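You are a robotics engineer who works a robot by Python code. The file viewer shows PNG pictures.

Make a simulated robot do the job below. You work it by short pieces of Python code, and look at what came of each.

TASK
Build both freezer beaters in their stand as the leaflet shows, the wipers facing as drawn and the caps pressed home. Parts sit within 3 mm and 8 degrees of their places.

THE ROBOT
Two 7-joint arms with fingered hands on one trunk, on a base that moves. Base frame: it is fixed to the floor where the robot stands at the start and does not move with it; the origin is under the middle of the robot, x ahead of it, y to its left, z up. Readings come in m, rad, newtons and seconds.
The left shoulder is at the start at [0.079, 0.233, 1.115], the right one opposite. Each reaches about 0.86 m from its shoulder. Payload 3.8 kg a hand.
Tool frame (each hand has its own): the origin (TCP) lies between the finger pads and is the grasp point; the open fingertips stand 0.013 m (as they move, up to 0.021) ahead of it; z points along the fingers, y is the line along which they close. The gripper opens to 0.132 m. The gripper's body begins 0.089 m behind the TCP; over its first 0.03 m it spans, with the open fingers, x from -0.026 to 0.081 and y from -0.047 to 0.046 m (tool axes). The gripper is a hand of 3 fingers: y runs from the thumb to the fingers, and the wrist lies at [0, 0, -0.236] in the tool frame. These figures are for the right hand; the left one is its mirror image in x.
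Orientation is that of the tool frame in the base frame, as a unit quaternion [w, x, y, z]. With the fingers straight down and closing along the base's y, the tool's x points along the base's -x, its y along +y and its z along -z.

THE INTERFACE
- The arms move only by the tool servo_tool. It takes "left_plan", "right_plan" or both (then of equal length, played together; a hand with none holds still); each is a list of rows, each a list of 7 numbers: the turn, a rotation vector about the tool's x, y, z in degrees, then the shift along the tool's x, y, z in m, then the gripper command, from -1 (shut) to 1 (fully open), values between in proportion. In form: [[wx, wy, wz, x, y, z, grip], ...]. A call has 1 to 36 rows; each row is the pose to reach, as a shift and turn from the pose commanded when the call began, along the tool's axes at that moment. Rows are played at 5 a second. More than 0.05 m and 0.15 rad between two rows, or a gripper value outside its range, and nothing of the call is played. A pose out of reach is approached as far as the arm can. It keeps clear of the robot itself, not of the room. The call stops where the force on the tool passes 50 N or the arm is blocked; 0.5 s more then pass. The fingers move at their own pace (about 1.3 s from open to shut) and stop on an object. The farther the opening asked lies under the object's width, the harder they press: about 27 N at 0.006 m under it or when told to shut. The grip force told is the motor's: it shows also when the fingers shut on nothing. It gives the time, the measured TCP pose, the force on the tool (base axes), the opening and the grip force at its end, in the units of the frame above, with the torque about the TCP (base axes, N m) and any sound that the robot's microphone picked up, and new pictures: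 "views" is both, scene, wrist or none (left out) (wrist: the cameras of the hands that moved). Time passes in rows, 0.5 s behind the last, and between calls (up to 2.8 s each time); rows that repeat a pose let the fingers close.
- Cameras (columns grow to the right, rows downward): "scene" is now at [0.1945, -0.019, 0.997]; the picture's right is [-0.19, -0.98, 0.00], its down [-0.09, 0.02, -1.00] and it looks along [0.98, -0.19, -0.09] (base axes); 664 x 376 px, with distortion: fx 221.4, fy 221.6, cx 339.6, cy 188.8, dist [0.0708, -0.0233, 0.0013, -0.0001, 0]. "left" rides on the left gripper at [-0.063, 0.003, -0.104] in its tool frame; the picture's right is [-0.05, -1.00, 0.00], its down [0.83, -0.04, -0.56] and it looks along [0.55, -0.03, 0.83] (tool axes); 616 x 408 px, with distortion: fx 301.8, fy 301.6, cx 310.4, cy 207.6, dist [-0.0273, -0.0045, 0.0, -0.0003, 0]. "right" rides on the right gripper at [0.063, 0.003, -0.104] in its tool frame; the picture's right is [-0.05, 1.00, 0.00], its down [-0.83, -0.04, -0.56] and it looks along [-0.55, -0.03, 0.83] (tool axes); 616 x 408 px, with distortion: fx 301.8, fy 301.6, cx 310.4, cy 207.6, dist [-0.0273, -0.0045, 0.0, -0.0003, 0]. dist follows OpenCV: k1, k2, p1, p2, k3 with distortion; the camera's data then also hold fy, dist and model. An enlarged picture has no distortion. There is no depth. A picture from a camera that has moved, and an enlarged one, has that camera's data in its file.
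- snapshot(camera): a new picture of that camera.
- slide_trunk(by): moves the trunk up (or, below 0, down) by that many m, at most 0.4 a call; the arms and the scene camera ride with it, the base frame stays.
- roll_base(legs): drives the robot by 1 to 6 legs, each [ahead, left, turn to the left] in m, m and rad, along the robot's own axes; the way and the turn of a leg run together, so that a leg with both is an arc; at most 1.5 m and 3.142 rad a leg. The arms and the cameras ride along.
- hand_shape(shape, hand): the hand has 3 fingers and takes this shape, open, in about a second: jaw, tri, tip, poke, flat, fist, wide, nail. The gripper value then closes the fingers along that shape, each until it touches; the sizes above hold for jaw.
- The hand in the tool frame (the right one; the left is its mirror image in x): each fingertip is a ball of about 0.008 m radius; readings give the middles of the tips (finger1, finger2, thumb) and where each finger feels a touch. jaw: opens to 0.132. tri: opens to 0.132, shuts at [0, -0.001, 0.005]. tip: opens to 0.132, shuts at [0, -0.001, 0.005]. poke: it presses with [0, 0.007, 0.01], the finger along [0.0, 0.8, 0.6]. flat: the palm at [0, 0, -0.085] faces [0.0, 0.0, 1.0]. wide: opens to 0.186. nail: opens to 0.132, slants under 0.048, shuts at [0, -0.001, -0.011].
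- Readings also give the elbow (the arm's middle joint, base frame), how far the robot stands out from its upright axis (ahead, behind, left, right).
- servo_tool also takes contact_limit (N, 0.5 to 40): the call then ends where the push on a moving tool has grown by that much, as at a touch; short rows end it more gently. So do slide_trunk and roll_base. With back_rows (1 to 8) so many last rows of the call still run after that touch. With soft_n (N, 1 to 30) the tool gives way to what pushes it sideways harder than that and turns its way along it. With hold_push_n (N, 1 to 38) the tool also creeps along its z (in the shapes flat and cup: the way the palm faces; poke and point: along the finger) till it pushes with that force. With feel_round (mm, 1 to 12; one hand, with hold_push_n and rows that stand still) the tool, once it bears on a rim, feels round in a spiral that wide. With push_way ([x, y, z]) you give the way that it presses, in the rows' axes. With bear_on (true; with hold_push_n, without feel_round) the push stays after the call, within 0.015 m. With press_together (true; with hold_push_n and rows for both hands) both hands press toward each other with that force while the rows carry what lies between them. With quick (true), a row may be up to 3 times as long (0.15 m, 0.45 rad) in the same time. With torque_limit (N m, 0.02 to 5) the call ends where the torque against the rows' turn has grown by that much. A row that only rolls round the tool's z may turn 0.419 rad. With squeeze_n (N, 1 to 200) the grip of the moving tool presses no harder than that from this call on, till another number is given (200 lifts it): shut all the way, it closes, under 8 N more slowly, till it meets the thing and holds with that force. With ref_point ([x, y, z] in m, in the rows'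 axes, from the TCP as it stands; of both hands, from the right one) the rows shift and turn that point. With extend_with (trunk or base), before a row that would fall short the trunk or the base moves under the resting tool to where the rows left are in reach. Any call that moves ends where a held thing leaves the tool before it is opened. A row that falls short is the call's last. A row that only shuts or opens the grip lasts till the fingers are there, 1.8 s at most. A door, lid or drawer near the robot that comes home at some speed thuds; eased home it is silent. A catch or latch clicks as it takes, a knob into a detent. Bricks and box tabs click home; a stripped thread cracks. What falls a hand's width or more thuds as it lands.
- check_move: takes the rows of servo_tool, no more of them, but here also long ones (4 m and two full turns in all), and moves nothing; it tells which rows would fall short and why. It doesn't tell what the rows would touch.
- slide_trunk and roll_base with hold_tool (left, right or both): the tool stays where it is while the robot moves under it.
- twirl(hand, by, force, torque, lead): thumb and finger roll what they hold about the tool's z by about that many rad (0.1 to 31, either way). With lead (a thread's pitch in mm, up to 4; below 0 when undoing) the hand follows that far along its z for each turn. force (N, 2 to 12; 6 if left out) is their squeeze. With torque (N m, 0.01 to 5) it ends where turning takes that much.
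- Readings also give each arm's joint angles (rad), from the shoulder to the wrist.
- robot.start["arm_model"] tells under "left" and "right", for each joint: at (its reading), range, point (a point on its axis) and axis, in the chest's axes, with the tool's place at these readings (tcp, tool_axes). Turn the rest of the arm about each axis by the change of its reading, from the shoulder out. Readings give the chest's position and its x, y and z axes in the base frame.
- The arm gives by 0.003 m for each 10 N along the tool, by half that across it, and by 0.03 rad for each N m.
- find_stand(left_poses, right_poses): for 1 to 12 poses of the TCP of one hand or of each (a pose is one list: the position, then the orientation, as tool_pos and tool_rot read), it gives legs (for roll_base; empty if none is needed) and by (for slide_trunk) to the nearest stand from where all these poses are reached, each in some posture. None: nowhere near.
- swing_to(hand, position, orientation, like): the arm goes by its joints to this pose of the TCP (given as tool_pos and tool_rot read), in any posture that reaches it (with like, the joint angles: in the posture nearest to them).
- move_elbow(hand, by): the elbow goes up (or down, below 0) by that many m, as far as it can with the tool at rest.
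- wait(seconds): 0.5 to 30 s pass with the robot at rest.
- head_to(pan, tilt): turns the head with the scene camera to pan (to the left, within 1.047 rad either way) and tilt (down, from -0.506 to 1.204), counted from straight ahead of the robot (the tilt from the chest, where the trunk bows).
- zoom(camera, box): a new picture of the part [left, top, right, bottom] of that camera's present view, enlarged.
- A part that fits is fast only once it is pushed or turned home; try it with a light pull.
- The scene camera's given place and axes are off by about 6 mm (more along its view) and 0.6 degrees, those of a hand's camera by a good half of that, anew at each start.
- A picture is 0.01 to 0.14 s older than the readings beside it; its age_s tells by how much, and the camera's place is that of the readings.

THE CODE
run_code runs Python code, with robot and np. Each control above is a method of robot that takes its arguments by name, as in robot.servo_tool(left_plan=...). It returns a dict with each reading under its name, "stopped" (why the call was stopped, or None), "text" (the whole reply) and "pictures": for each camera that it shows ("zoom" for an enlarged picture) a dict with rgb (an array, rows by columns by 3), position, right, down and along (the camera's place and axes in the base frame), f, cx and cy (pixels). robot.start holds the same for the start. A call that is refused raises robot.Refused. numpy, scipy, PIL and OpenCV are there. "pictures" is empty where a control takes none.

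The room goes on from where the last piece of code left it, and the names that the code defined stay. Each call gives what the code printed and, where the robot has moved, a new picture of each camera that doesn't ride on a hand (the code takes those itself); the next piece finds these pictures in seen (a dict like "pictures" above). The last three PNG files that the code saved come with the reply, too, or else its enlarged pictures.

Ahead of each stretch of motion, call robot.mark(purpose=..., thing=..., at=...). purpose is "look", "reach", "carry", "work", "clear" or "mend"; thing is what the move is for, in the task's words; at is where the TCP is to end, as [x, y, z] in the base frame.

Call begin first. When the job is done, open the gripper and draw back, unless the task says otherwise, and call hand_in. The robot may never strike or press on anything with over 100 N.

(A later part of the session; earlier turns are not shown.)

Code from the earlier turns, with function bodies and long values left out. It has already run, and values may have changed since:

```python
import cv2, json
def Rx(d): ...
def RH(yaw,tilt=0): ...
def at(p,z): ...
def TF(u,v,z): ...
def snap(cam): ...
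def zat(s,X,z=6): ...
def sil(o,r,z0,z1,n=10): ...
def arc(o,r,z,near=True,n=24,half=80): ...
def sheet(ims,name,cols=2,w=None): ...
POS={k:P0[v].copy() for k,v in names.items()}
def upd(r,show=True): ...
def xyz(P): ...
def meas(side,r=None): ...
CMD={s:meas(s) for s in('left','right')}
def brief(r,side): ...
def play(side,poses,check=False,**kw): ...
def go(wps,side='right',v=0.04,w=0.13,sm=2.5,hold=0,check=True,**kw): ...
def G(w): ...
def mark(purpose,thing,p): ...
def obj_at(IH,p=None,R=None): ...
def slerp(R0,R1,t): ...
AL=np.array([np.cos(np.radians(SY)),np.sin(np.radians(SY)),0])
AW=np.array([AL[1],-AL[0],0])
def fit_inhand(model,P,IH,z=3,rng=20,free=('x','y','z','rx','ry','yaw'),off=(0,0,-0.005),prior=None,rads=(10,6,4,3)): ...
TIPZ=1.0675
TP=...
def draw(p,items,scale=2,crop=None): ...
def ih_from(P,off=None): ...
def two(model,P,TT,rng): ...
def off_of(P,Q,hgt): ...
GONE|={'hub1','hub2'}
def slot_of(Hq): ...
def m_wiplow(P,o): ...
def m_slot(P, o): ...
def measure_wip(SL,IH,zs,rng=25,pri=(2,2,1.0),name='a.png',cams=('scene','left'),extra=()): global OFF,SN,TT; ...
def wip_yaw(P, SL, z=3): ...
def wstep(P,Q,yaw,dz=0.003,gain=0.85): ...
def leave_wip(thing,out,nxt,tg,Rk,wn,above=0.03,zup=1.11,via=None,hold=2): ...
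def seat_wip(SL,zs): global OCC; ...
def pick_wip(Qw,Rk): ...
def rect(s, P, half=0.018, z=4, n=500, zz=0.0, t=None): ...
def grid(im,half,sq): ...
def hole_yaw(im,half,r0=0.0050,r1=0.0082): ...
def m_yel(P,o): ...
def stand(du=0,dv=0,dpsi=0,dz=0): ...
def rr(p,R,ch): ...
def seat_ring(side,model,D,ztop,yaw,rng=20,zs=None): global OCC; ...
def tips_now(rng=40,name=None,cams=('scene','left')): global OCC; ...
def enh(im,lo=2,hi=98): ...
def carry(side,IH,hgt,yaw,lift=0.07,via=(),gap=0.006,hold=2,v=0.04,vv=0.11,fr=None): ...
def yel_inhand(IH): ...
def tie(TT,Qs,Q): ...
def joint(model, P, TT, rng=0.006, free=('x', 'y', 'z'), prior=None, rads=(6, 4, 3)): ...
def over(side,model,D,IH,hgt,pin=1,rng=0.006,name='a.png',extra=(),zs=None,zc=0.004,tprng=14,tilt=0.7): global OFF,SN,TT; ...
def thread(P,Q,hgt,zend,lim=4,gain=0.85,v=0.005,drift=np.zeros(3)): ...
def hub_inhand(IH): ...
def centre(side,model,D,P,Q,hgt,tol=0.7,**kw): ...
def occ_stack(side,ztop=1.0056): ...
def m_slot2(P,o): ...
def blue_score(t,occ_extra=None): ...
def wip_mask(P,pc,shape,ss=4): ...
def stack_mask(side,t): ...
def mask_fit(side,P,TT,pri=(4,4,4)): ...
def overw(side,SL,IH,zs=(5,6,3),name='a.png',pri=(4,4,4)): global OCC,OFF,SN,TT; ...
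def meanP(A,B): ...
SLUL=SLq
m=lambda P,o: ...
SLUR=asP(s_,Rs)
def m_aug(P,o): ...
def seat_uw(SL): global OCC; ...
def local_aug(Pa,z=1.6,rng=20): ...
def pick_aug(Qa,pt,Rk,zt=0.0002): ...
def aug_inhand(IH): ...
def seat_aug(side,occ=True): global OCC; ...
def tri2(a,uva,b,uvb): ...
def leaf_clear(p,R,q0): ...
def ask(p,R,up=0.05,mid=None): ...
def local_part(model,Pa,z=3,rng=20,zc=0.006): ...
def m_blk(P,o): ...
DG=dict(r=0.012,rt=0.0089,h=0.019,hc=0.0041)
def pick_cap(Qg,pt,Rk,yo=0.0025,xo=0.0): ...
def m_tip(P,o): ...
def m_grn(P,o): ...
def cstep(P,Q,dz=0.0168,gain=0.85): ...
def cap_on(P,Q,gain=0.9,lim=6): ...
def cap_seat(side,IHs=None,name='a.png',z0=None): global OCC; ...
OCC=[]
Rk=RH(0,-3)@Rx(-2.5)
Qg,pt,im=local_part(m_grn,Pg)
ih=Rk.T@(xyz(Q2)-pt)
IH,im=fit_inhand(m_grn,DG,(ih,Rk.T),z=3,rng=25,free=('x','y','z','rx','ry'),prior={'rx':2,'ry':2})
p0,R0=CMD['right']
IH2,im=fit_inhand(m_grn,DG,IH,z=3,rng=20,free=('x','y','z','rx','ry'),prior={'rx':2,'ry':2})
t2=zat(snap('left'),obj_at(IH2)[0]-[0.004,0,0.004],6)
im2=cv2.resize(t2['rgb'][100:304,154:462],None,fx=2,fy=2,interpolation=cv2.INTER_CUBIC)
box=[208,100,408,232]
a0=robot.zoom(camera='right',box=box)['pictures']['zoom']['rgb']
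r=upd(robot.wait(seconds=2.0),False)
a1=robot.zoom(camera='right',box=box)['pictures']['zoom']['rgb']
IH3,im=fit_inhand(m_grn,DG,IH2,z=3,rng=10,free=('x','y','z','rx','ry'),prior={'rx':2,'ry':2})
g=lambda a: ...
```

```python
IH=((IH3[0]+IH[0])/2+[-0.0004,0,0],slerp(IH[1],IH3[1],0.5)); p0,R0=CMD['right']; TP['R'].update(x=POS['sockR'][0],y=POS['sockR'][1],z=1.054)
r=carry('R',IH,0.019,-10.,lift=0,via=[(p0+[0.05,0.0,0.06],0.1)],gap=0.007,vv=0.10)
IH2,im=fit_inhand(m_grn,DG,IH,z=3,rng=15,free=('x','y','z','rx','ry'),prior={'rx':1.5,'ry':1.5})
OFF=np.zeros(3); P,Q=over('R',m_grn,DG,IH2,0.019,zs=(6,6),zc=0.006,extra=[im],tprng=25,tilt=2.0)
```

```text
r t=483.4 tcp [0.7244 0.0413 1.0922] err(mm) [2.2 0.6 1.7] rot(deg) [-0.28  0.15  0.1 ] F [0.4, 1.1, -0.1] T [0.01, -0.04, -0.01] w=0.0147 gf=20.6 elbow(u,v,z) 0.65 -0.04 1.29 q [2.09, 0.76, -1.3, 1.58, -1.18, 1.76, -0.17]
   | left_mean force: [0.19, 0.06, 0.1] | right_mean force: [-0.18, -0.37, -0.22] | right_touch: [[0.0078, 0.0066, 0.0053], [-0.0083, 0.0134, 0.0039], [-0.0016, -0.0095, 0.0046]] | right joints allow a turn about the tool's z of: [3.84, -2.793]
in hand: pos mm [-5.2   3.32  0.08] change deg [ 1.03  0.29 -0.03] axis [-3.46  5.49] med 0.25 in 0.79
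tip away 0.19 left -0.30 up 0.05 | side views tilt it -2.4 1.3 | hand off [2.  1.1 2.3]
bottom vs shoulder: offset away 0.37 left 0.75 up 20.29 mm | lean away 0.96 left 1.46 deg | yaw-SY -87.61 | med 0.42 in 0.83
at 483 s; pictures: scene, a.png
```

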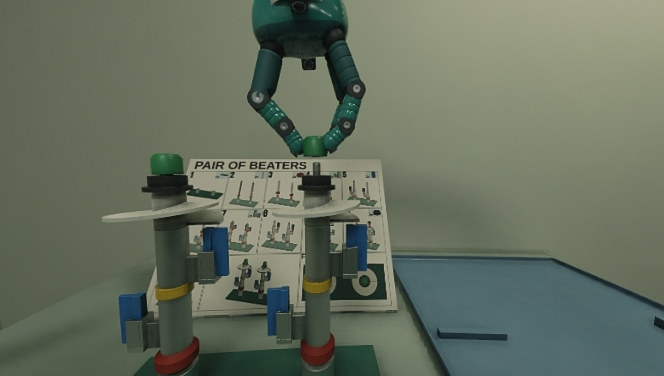

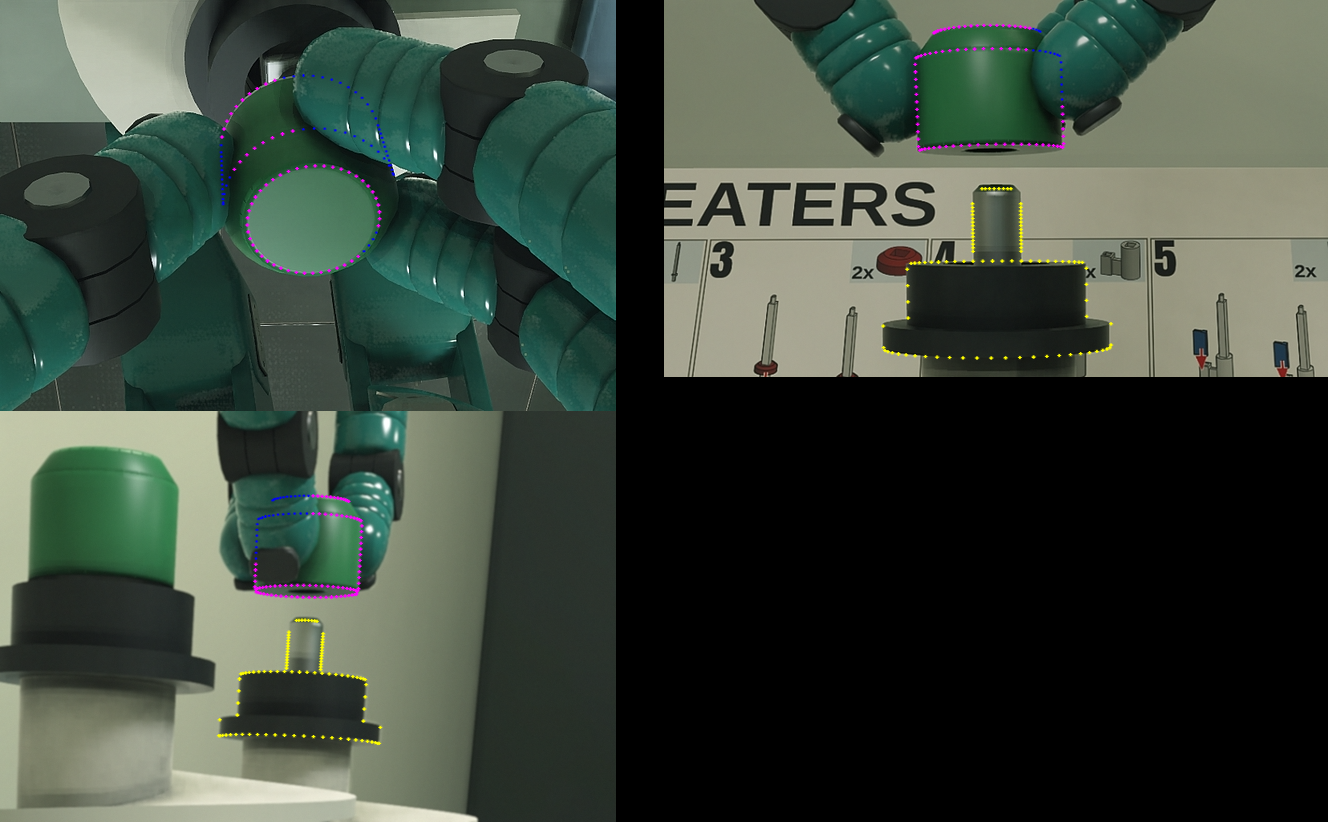

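```python
IHs=ih_from(P); r=cstep(P,Q)
P,Q=over('R',m_grn,DG,IHs,0.019,zs=(6,6),zc=0.004,rng=0.003,tprng=10,tilt=1.5,name='b.png')
e=off_of(P,Q,0.019); assert np.abs(e[:2]).max()<1.8
IHs=ih_from(P); r=cap_on(P,Q)
P,Q=cap_seat('R',IHs)
```

```text
r t=485.0 tcp [0.7198 0.0389 1.0888] err(mm) [-1.6 -0.9  1.6] rot(deg) [ 0.13  0.22 -0.  ] F [-0.2, 0.2, 0.2] T [-0.03, 0.01, 0.01] w=0.0150 gf=20.1 elbow(u,v,z) 0.65 -0.05 1.29 q [2.08, 0.79, -1.29, 1.62, -1.19, 1.73, -0.15]
   | right_touch: [[0.0086, 0.006, 0.0039], [-0.0091, 0.0121, 0.0038], [-0.0008, -0.0102, 0.0044]] | right joints allow a turn about the tool's z of: [3.84, -2.793]
tip away -0.01 left -0.41 up 0.19 | side views tilt it -0.2 0.8 | hand off [1.  1.  2.8]
bottom vs shoulder: offset away -0.95 left -0.11 up 17.04 mm | lean away 0.83 left 0.24 deg | yaw-SY -87.61 | med 0.37 in 0.86
r t=488.2 tcp [0.7227 0.0384 1.0719] err(mm) [ 0.4 -1.3  1.4] rot(deg) [-0.15 -0.33  0.13] F [0.1, 0.0, 2.1] T [0.02, 0.01, 0.02] w=0.0151 gf=19.9 elbow(u,v,z) 0.65 -0.05 1.28 q [2.06, 0.79, -1.31, 1.64, -1.22, 1.7, -0.14]
   | right_touch: [[0.0081, 0.0054, 0.0047], [-0.0093, 0.0128, 0.0039], [-0.0004, -0.01, 0.0042]] | right joints allow a turn about the tool's z of: [3.84, -2.793]
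bushing away 0.62 left -0.25 up 0.27
cap bottom vs bushing top: offset away 0.39 left -0.65 up 0.02 mm | lean away -0.18 left -0.41 deg | yaw-SY -87.61 | med 0.49 in 0.82
at 488 s; pictures: scene, b.png, a.png
```

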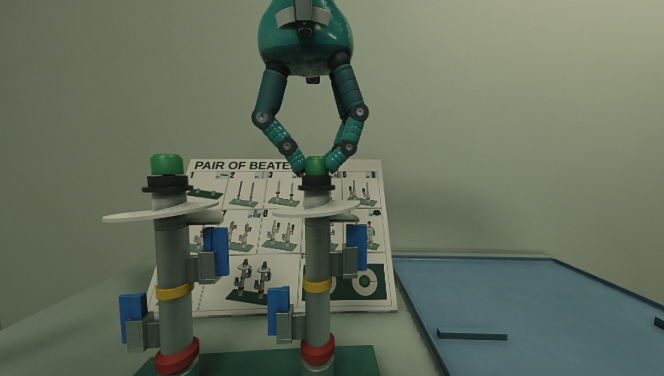

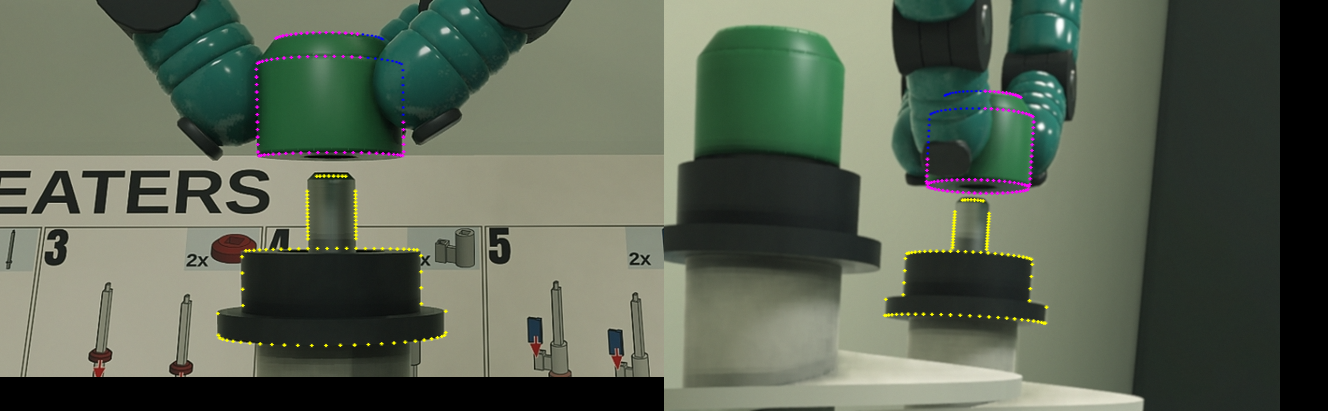

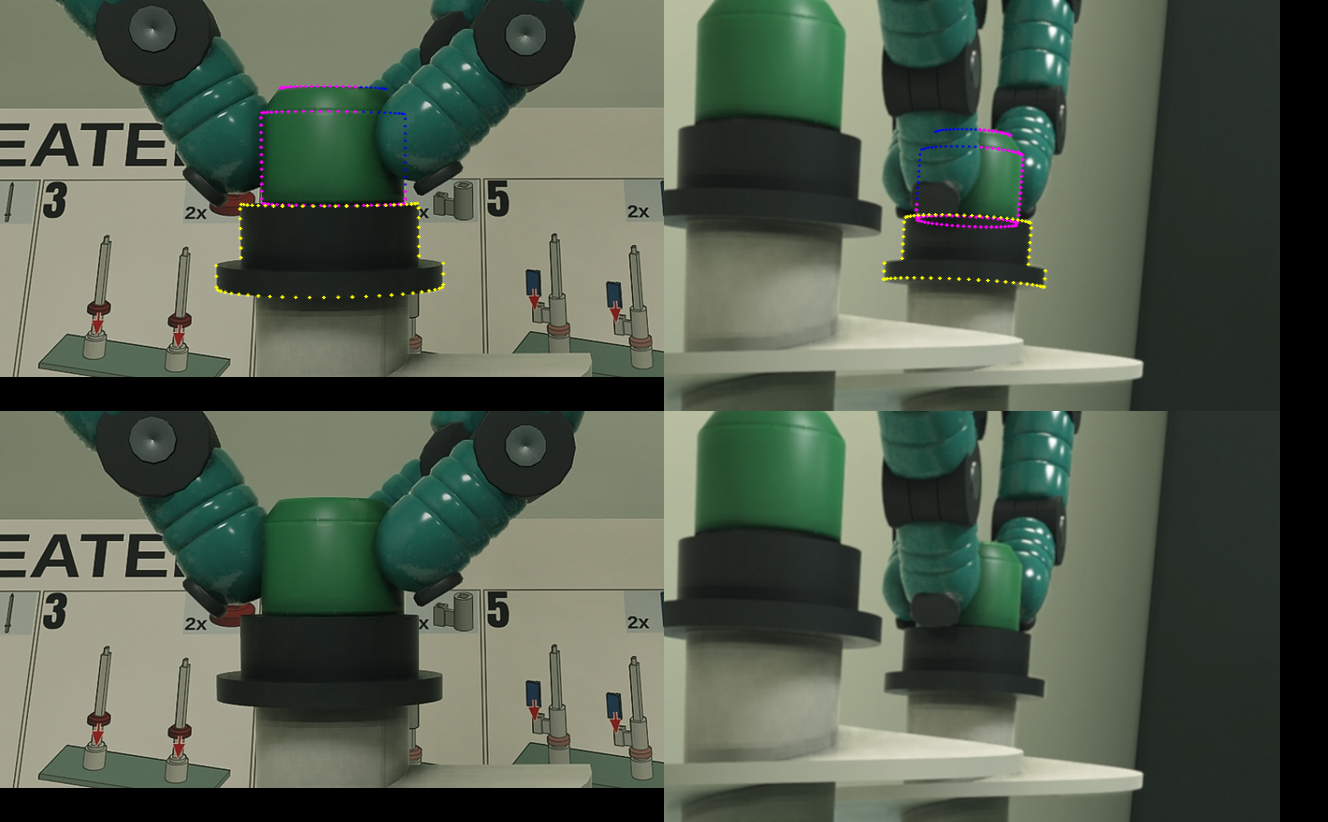

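```python
p0,R0=CMD['right']; mark('work','green cap',meas('right')[0])
r=play('right',[(p0,R0,-1.)]*9,squeeze_n=26,hold_push_n=20,push_way=(R0.T@[0,0,-1.]).tolist())
CMD['right']=(CMD['right'][0],R0)
t=zat(snap('left'),at(POS['sockR'],1.058),6); t2=zat(snap('scene'),at(POS['sockR'],1.058),6); sheet([t['rgb'],t2['rgb']],'a.png',2)
```

```text
r t=490.3 tcp [0.7212 0.0394 1.0705] err(mm) [0. 0. 0.] rot(deg) [0. 0. 0.] F [1.2, 0.4, 18.9] T [-0.14, -0.02, 0.01] w=0.0165 gf=26.3 elbow(u,v,z) 0.65 -0.05 1.28 q [2.05, 0.79, -1.31, 1.65, -1.23, 1.7, -0.14]
   | left_mean force: [-0.07, -0.01, 0.08] | right_mean force: [0.05, -0.49, 17.38] | right_touch: [[0.0071, 0.0062, 0.0096], [-0.0088, 0.0134, 0.004], [-0.0009, -0.0091, 0.0028]] | right joints allow a turn about the tool's z of: [3.84, -2.793] | heard: snap
at 490 s; pictures: scene, a.png
```

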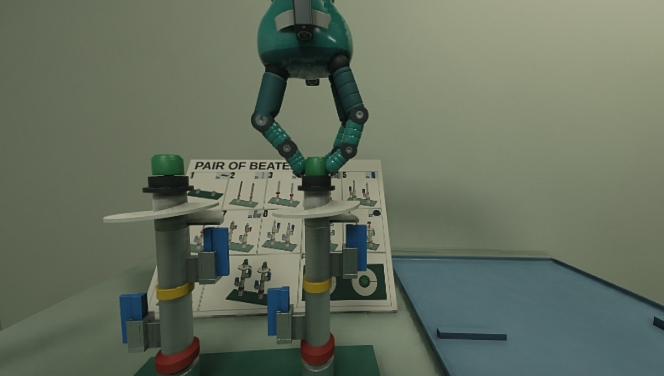

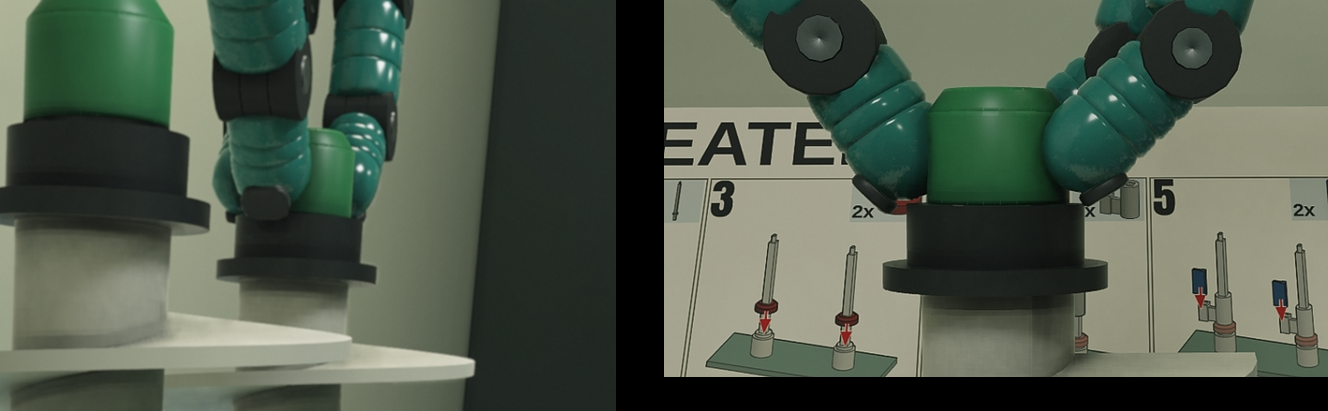

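```python
p0=CMD['right'][0]
r=play('right',[(p0+[0,0,z],R0,-1.) for z in(0.002,0.005,0.008,0.0105,0.012,0.0125,0.0125,0.0125)])
t2=zat(snap('scene'),at(POS['sockR'],1.058),6); sheet([t2['rgb']],'a.png',1)
```

```text
r t=492.0 tcp [0.7222 0.0376 1.0741] err(mm) [ 1.  -1.8 -8.9] rot(deg) [-0.25 -0.21  0.13] F [-0.5, -0.5, -2.5] T [-0.08, -0.03, -0.01] w=0.0151 gf=25.7 elbow(u,v,z) 0.65 -0.05 1.28 q [2.06, 0.79, -1.3, 1.65, -1.22, 1.7, -0.14]
   | left_mean force: [-0.15, 0.54, 0.67] | right_mean force: [-0.47, -0.2, -3.25] | right_touch: [[0.007, 0.0067, 0.01], [-0.0102, 0.0144, 0.0055], [-0.0007, -0.0093, 0.0029]] | right joints allow a turn about the tool's z of: [3.84, -2.793]
at 492 s; pictures: scene, a.png
```

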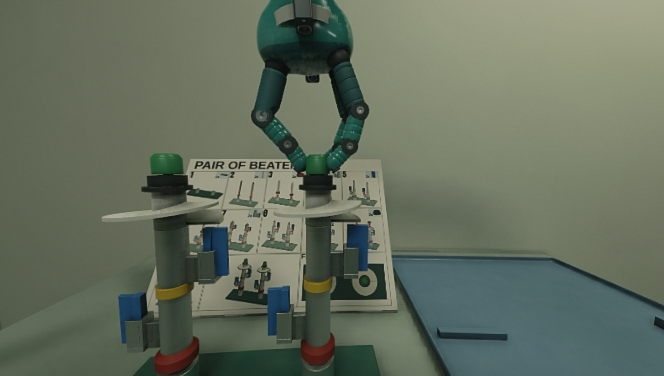

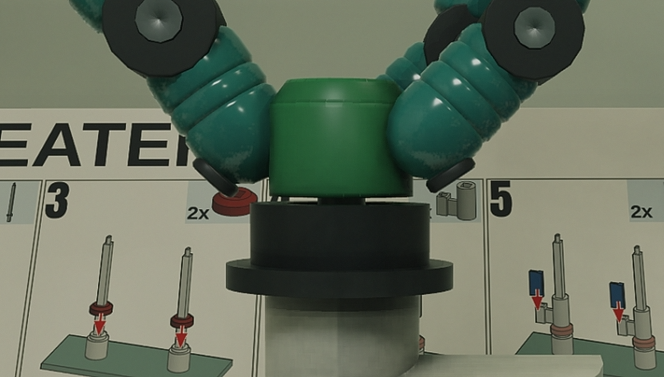

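```python
def plumb(side,name=None):
    global OCC
    OCC=[]; SN_={c:snap(c) for c in('scene','left')}; s_=POS['sock'+side]; out=[]; ims=[]
    mb=lambda P,o:sil(o,0.0149,-0.008,0.001,6)+[arc(o,0.0149,0.0014),arc(o,0.019,-0.0126)]+sil(o,0.019,-0.0126,-0.0086,3)
    my=lambda P,o:sil(o,0.015,-0.0093,-0.0007,10)+[arc(o,0.015,-0.0095),arc(o,0.0147,-0.0003)]
    mr=lambda P,o:sil(o,0.0179,-0.014,-0.005,10)+[arc(o,0.0179,-0.014),arc(o,0.0179,-0.005)]
    for nm,m,z in(('bushing',mb,1.054),('spacer',my,0.9506),('red ring',mr,0.8858)):
        P=dict(x=s_[0],y=s_[1],z=z); TT_=[zat(SN_[c],xyz(P)-[0,0,0.005],5) for c in('scene','left')]
        Q,Qs,zq=two(m,P,TT_,22); d=(xyz(Q)-xyz(P))*1000; out.append(d); print(side,nm,'away %.2f left %.2f up %.2f'%(d@AW,d@AL,d[2]),[round(q['_in'],2) for q in Qs]); ims+=[draw(t,[(m,q)],1) for t,q in zip(TT_,Qs)]
    if name: sheet(ims,name,2)
    return out
o=plumb('R','a.png')
```

```text
R bushing away 2.11 left -1.42 up 0.16 [0.65, 0.75]
R spacer away 1.91 left -0.78 up -1.08 [0.83, 0.61]
R red ring away 2.59 left -0.27 up -2.06 [0.83, 0.92]
at 492 s; pictures: a.png
```

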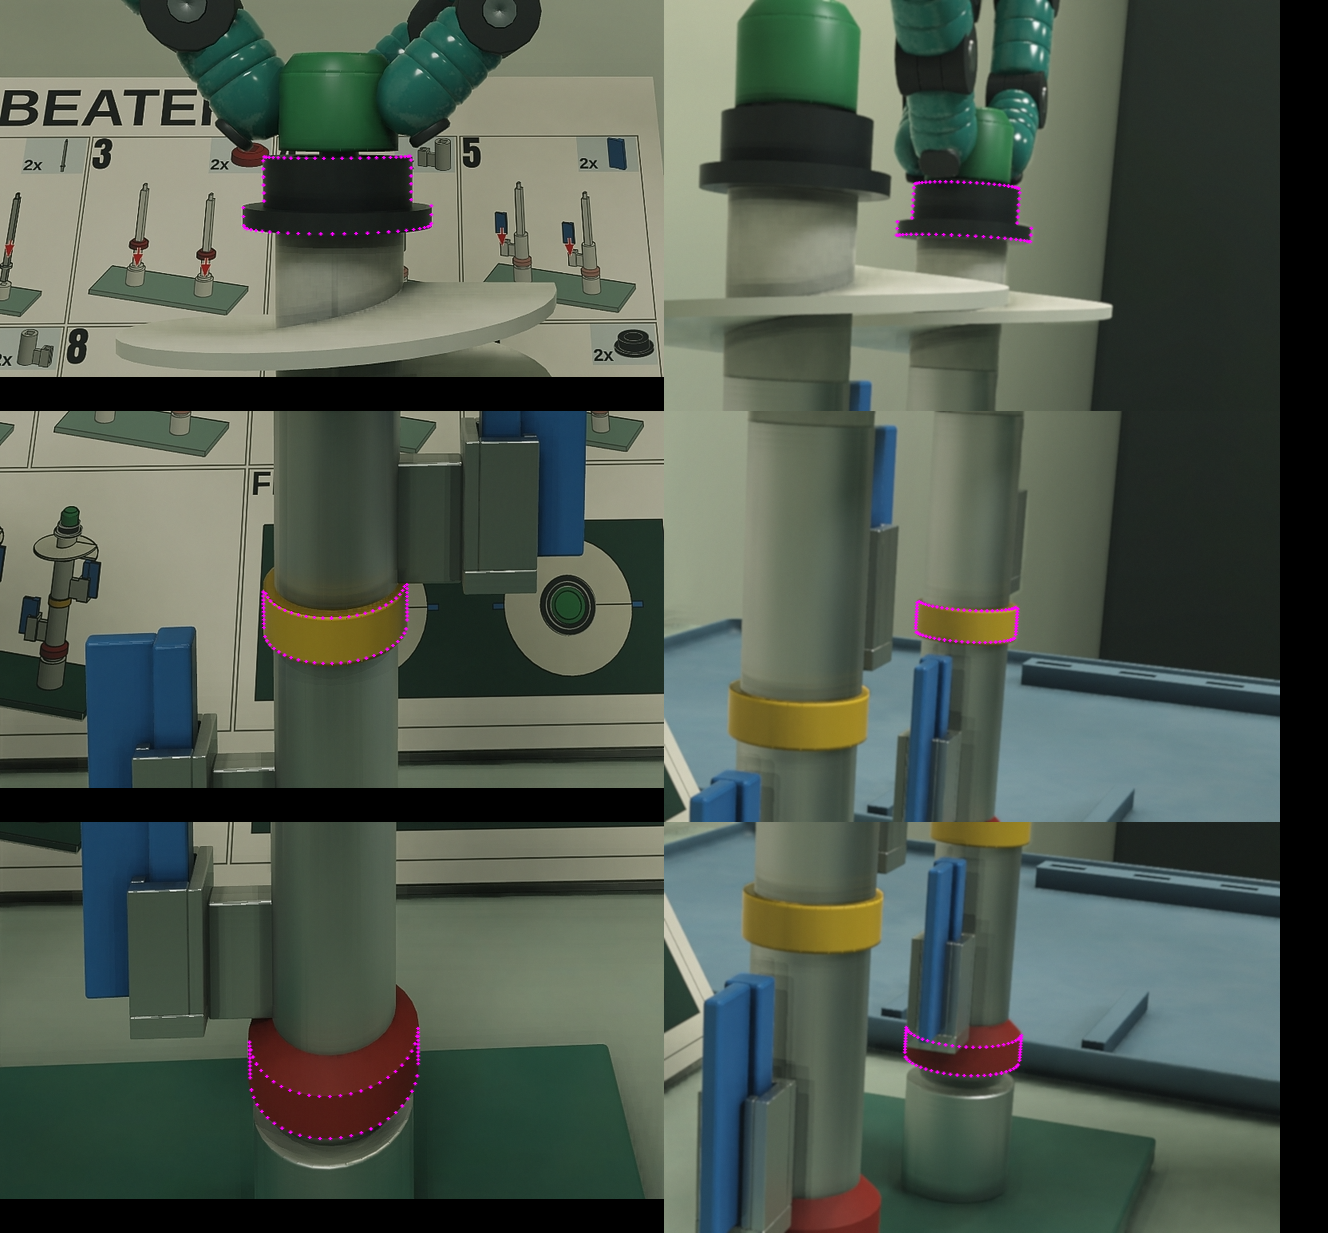

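```python
p0=CMD['right'][0]; pe=TF(0.66,0.03,1.13); mark('clear','green cap',pe); p1=p0-[0,0,0.0016]+0.0006*AL
r=play('right',[(p1,R0,-1.),(p1,R0,G(0.04)),(p1,R0,G(0.04))],squeeze_n=200)
CMD['right']=(meas('right')[0],R0); p0=CMD['right'][0]
r=go([(at(p0,1.122),R0,G(0.05),0.02),(pe,RH(-12),1.0,0.035)])
for sd in 'LR':
    cap_seat(sd,None,z0=1.0754,name='b.png'); plumb(sd)
s=snap('scene'); z1=robot.zoom(camera='scene',box=[80,140,400,376])['pictures']['zoom']['rgb']
z2=robot.zoom(camera='left',box=[200,40,420,290])['pictures']['zoom']['rgb']
sheet([z1,z2],'a.png',2)
```

```text
r t=493.5 tcp [0.7215 0.0395 1.072 ] err(mm) [ 0.2 -0.5 -9.4] rot(deg) [-0.03 -0.23  0.13] F [-0.1, 0.0, 0.3] T [0.0, -0.01, 0.02] w=0.0398 gf=0.0 elbow(u,v,z) 0.65 -0.05 1.28 q [2.05, 0.79, -1.3, 1.64, -1.22, 1.7, -0.14]
   | left_mean force: [-0.22, 0.15, -0.07] | right_mean force: [0.06, -0.17, 0.04] | right joints allow a turn about the tool's z of: [3.84, -2.793]
r t=496.3 tcp [ 0.6448 -0.1463  1.1318] err(mm) [0.5 0.  1.8] rot(deg) [-0.11  0.01  0.07] F [-1.1, -0.1, -0.3] T [-0.02, 0.01, -0.01] w=0.1313 gf=0.0 elbow(u,v,z) 0.57 -0.24 1.29 q [1.98, 1.44, -1.14, 2.03, -1.08, 1.79, -0.31]
   | right joints allow a turn about the tool's z of: [3.316, -2.793]
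bushing away -1.05 left -0.83 up -1.88
cap bottom vs bushing top: offset away 0.41 left -0.04 up 1.01 mm | lean away 0.49 left 0.42 deg | yaw-SY -77.60 | med 0.45 in 0.68
L bushing away -1.00 left -0.77 up -1.88 [0.95, 0.71]
L spacer away -0.27 left -1.04 up -1.76 [0.79, 0.6]
L red ring away -0.11 left -0.23 up -2.10 [0.95, 0.87]
bushing away -0.81 left -0.24 up -1.89
cap bottom vs bushing top: offset away -0.03 left -0.12 up 0.88 mm | lean away 1.61 left 0.29 deg | yaw-SY -77.60 | med 0.54 in 0.69
R bushing away -0.78 left -0.25 up -1.82 [0.81, 0.85]
R spacer away -1.23 left -0.17 up -1.55 [0.9, 0.59]
R red ring away -0.15 left -0.13 up -1.97 [0.99, 0.94]
at 496 s; pictures: scene, b.png, a.png
```

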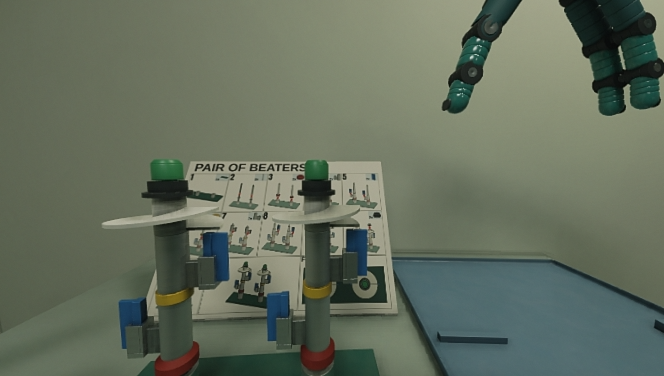

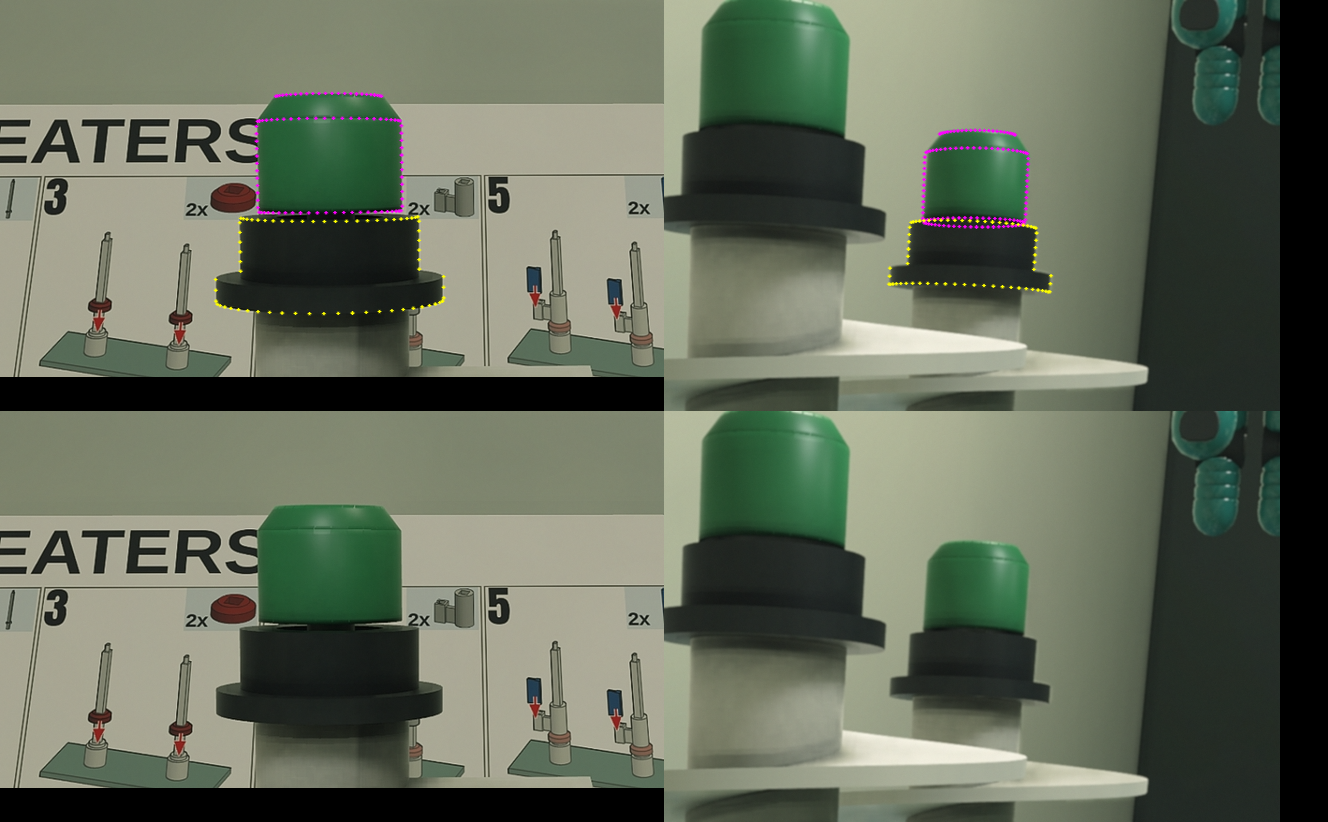

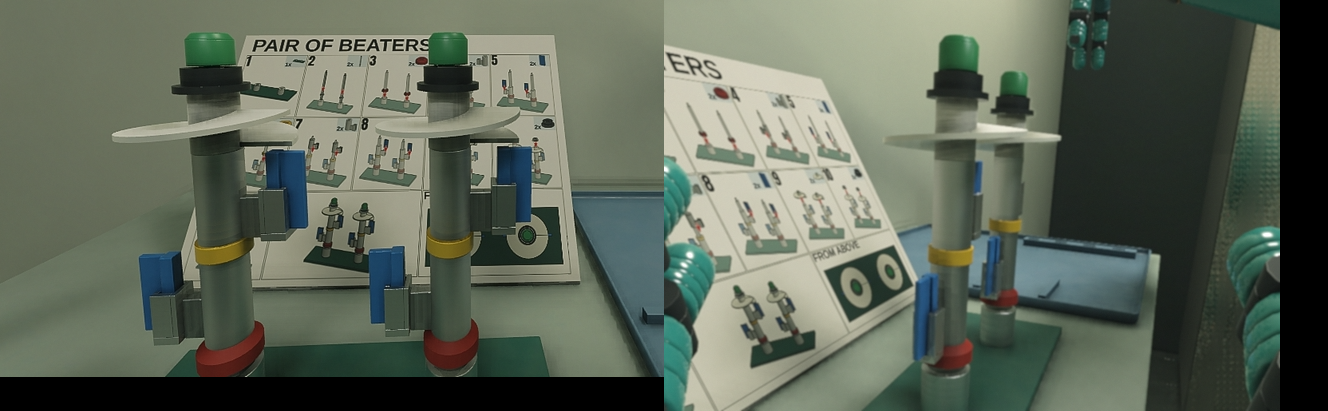

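```python
SN={c:snap(c) for c in('scene','left','right')}
ims=[zat(SN['left'],at(POS['sockL'],0.875)-0.04*AL,3.2)['rgb'],robot.zoom(camera='scene',box=[110,270,350,376])['pictures']['zoom']['rgb'],robot.zoom(camera='scene',box=[150,190,390,300])['pictures']['zoom']['rgb'],robot.zoom(camera='left',box=[140,170,280,263])['pictures']['zoom']['rgb'],SN['right']['rgb'],robot.zoom(camera='scene',box=[400,230,664,376])['pictures']['zoom']['rgb']]
sheet(ims,'a.png',2)
for SL in(SLUL,SLUR): seat_uw(SL)
```

```text
wiper top vs slot top: offset away 0.06 left 0.34 up 21.79 mm | lean away -0.02 left -0.44 deg | yaw-SY 179.64 | med 0.57 in 0.59
wiper top vs slot top: offset away 0.09 left 0.01 up 21.71 mm | lean away -0.03 left -0.02 deg | yaw-SY 179.38 | med 0.64 in 0.57
at 496 s; pictures: a.png
```

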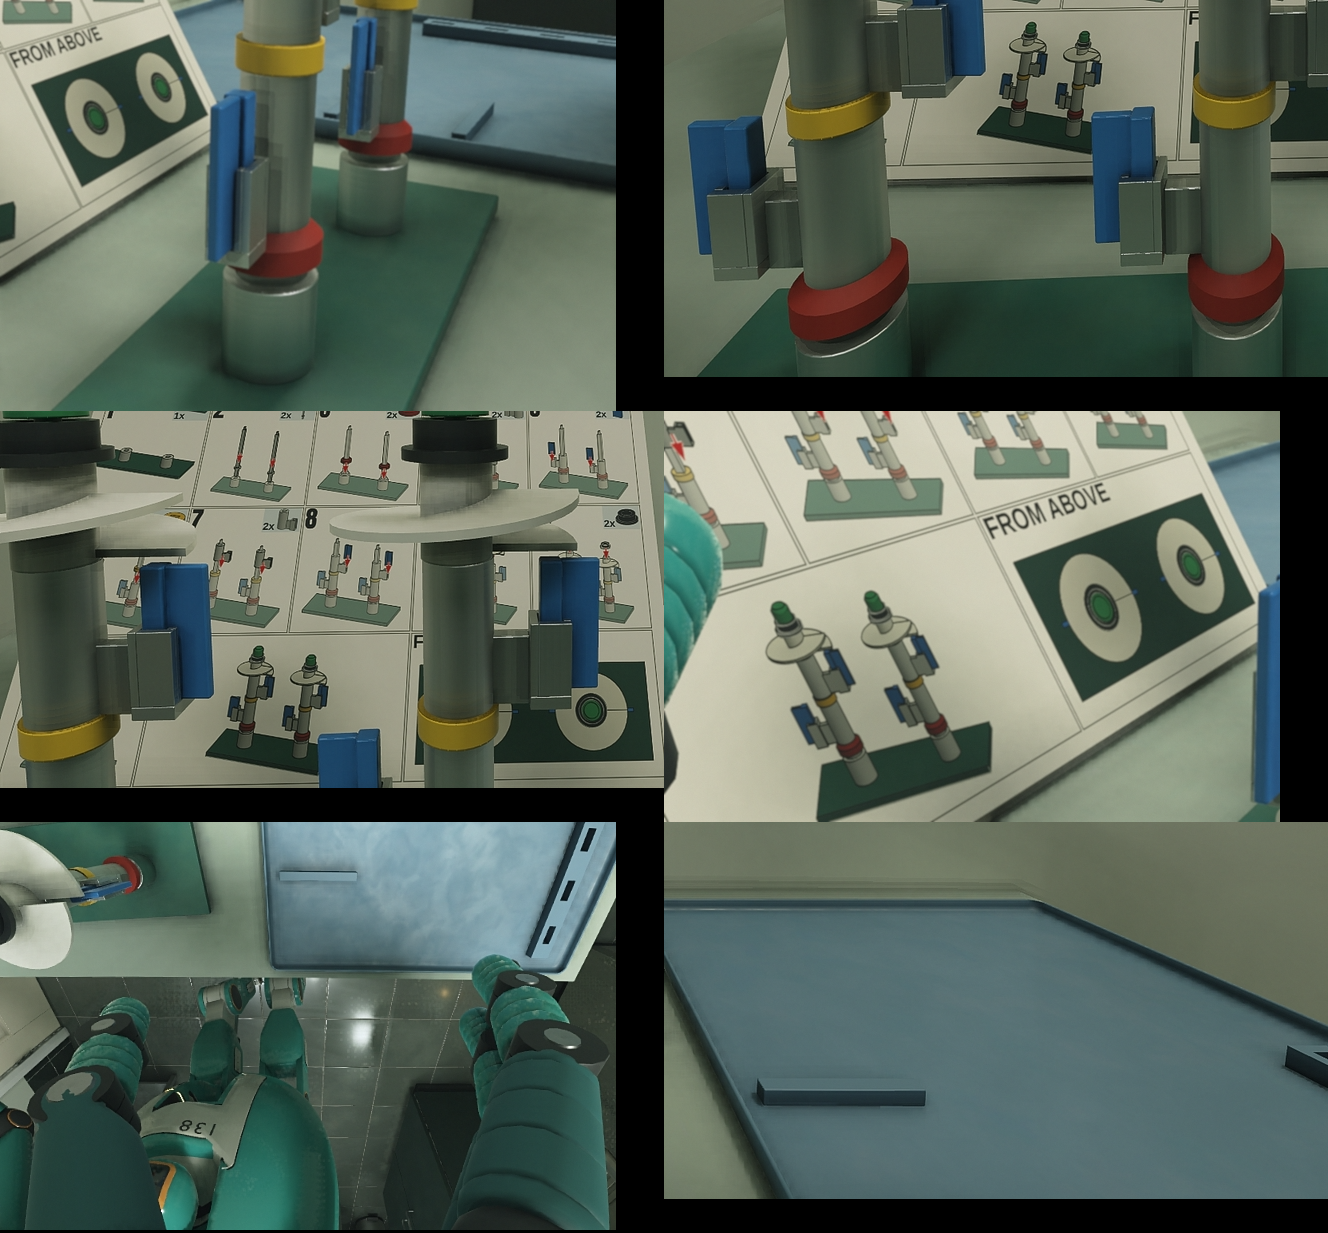

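Request:
hand_in()

```text
Handed in.
```

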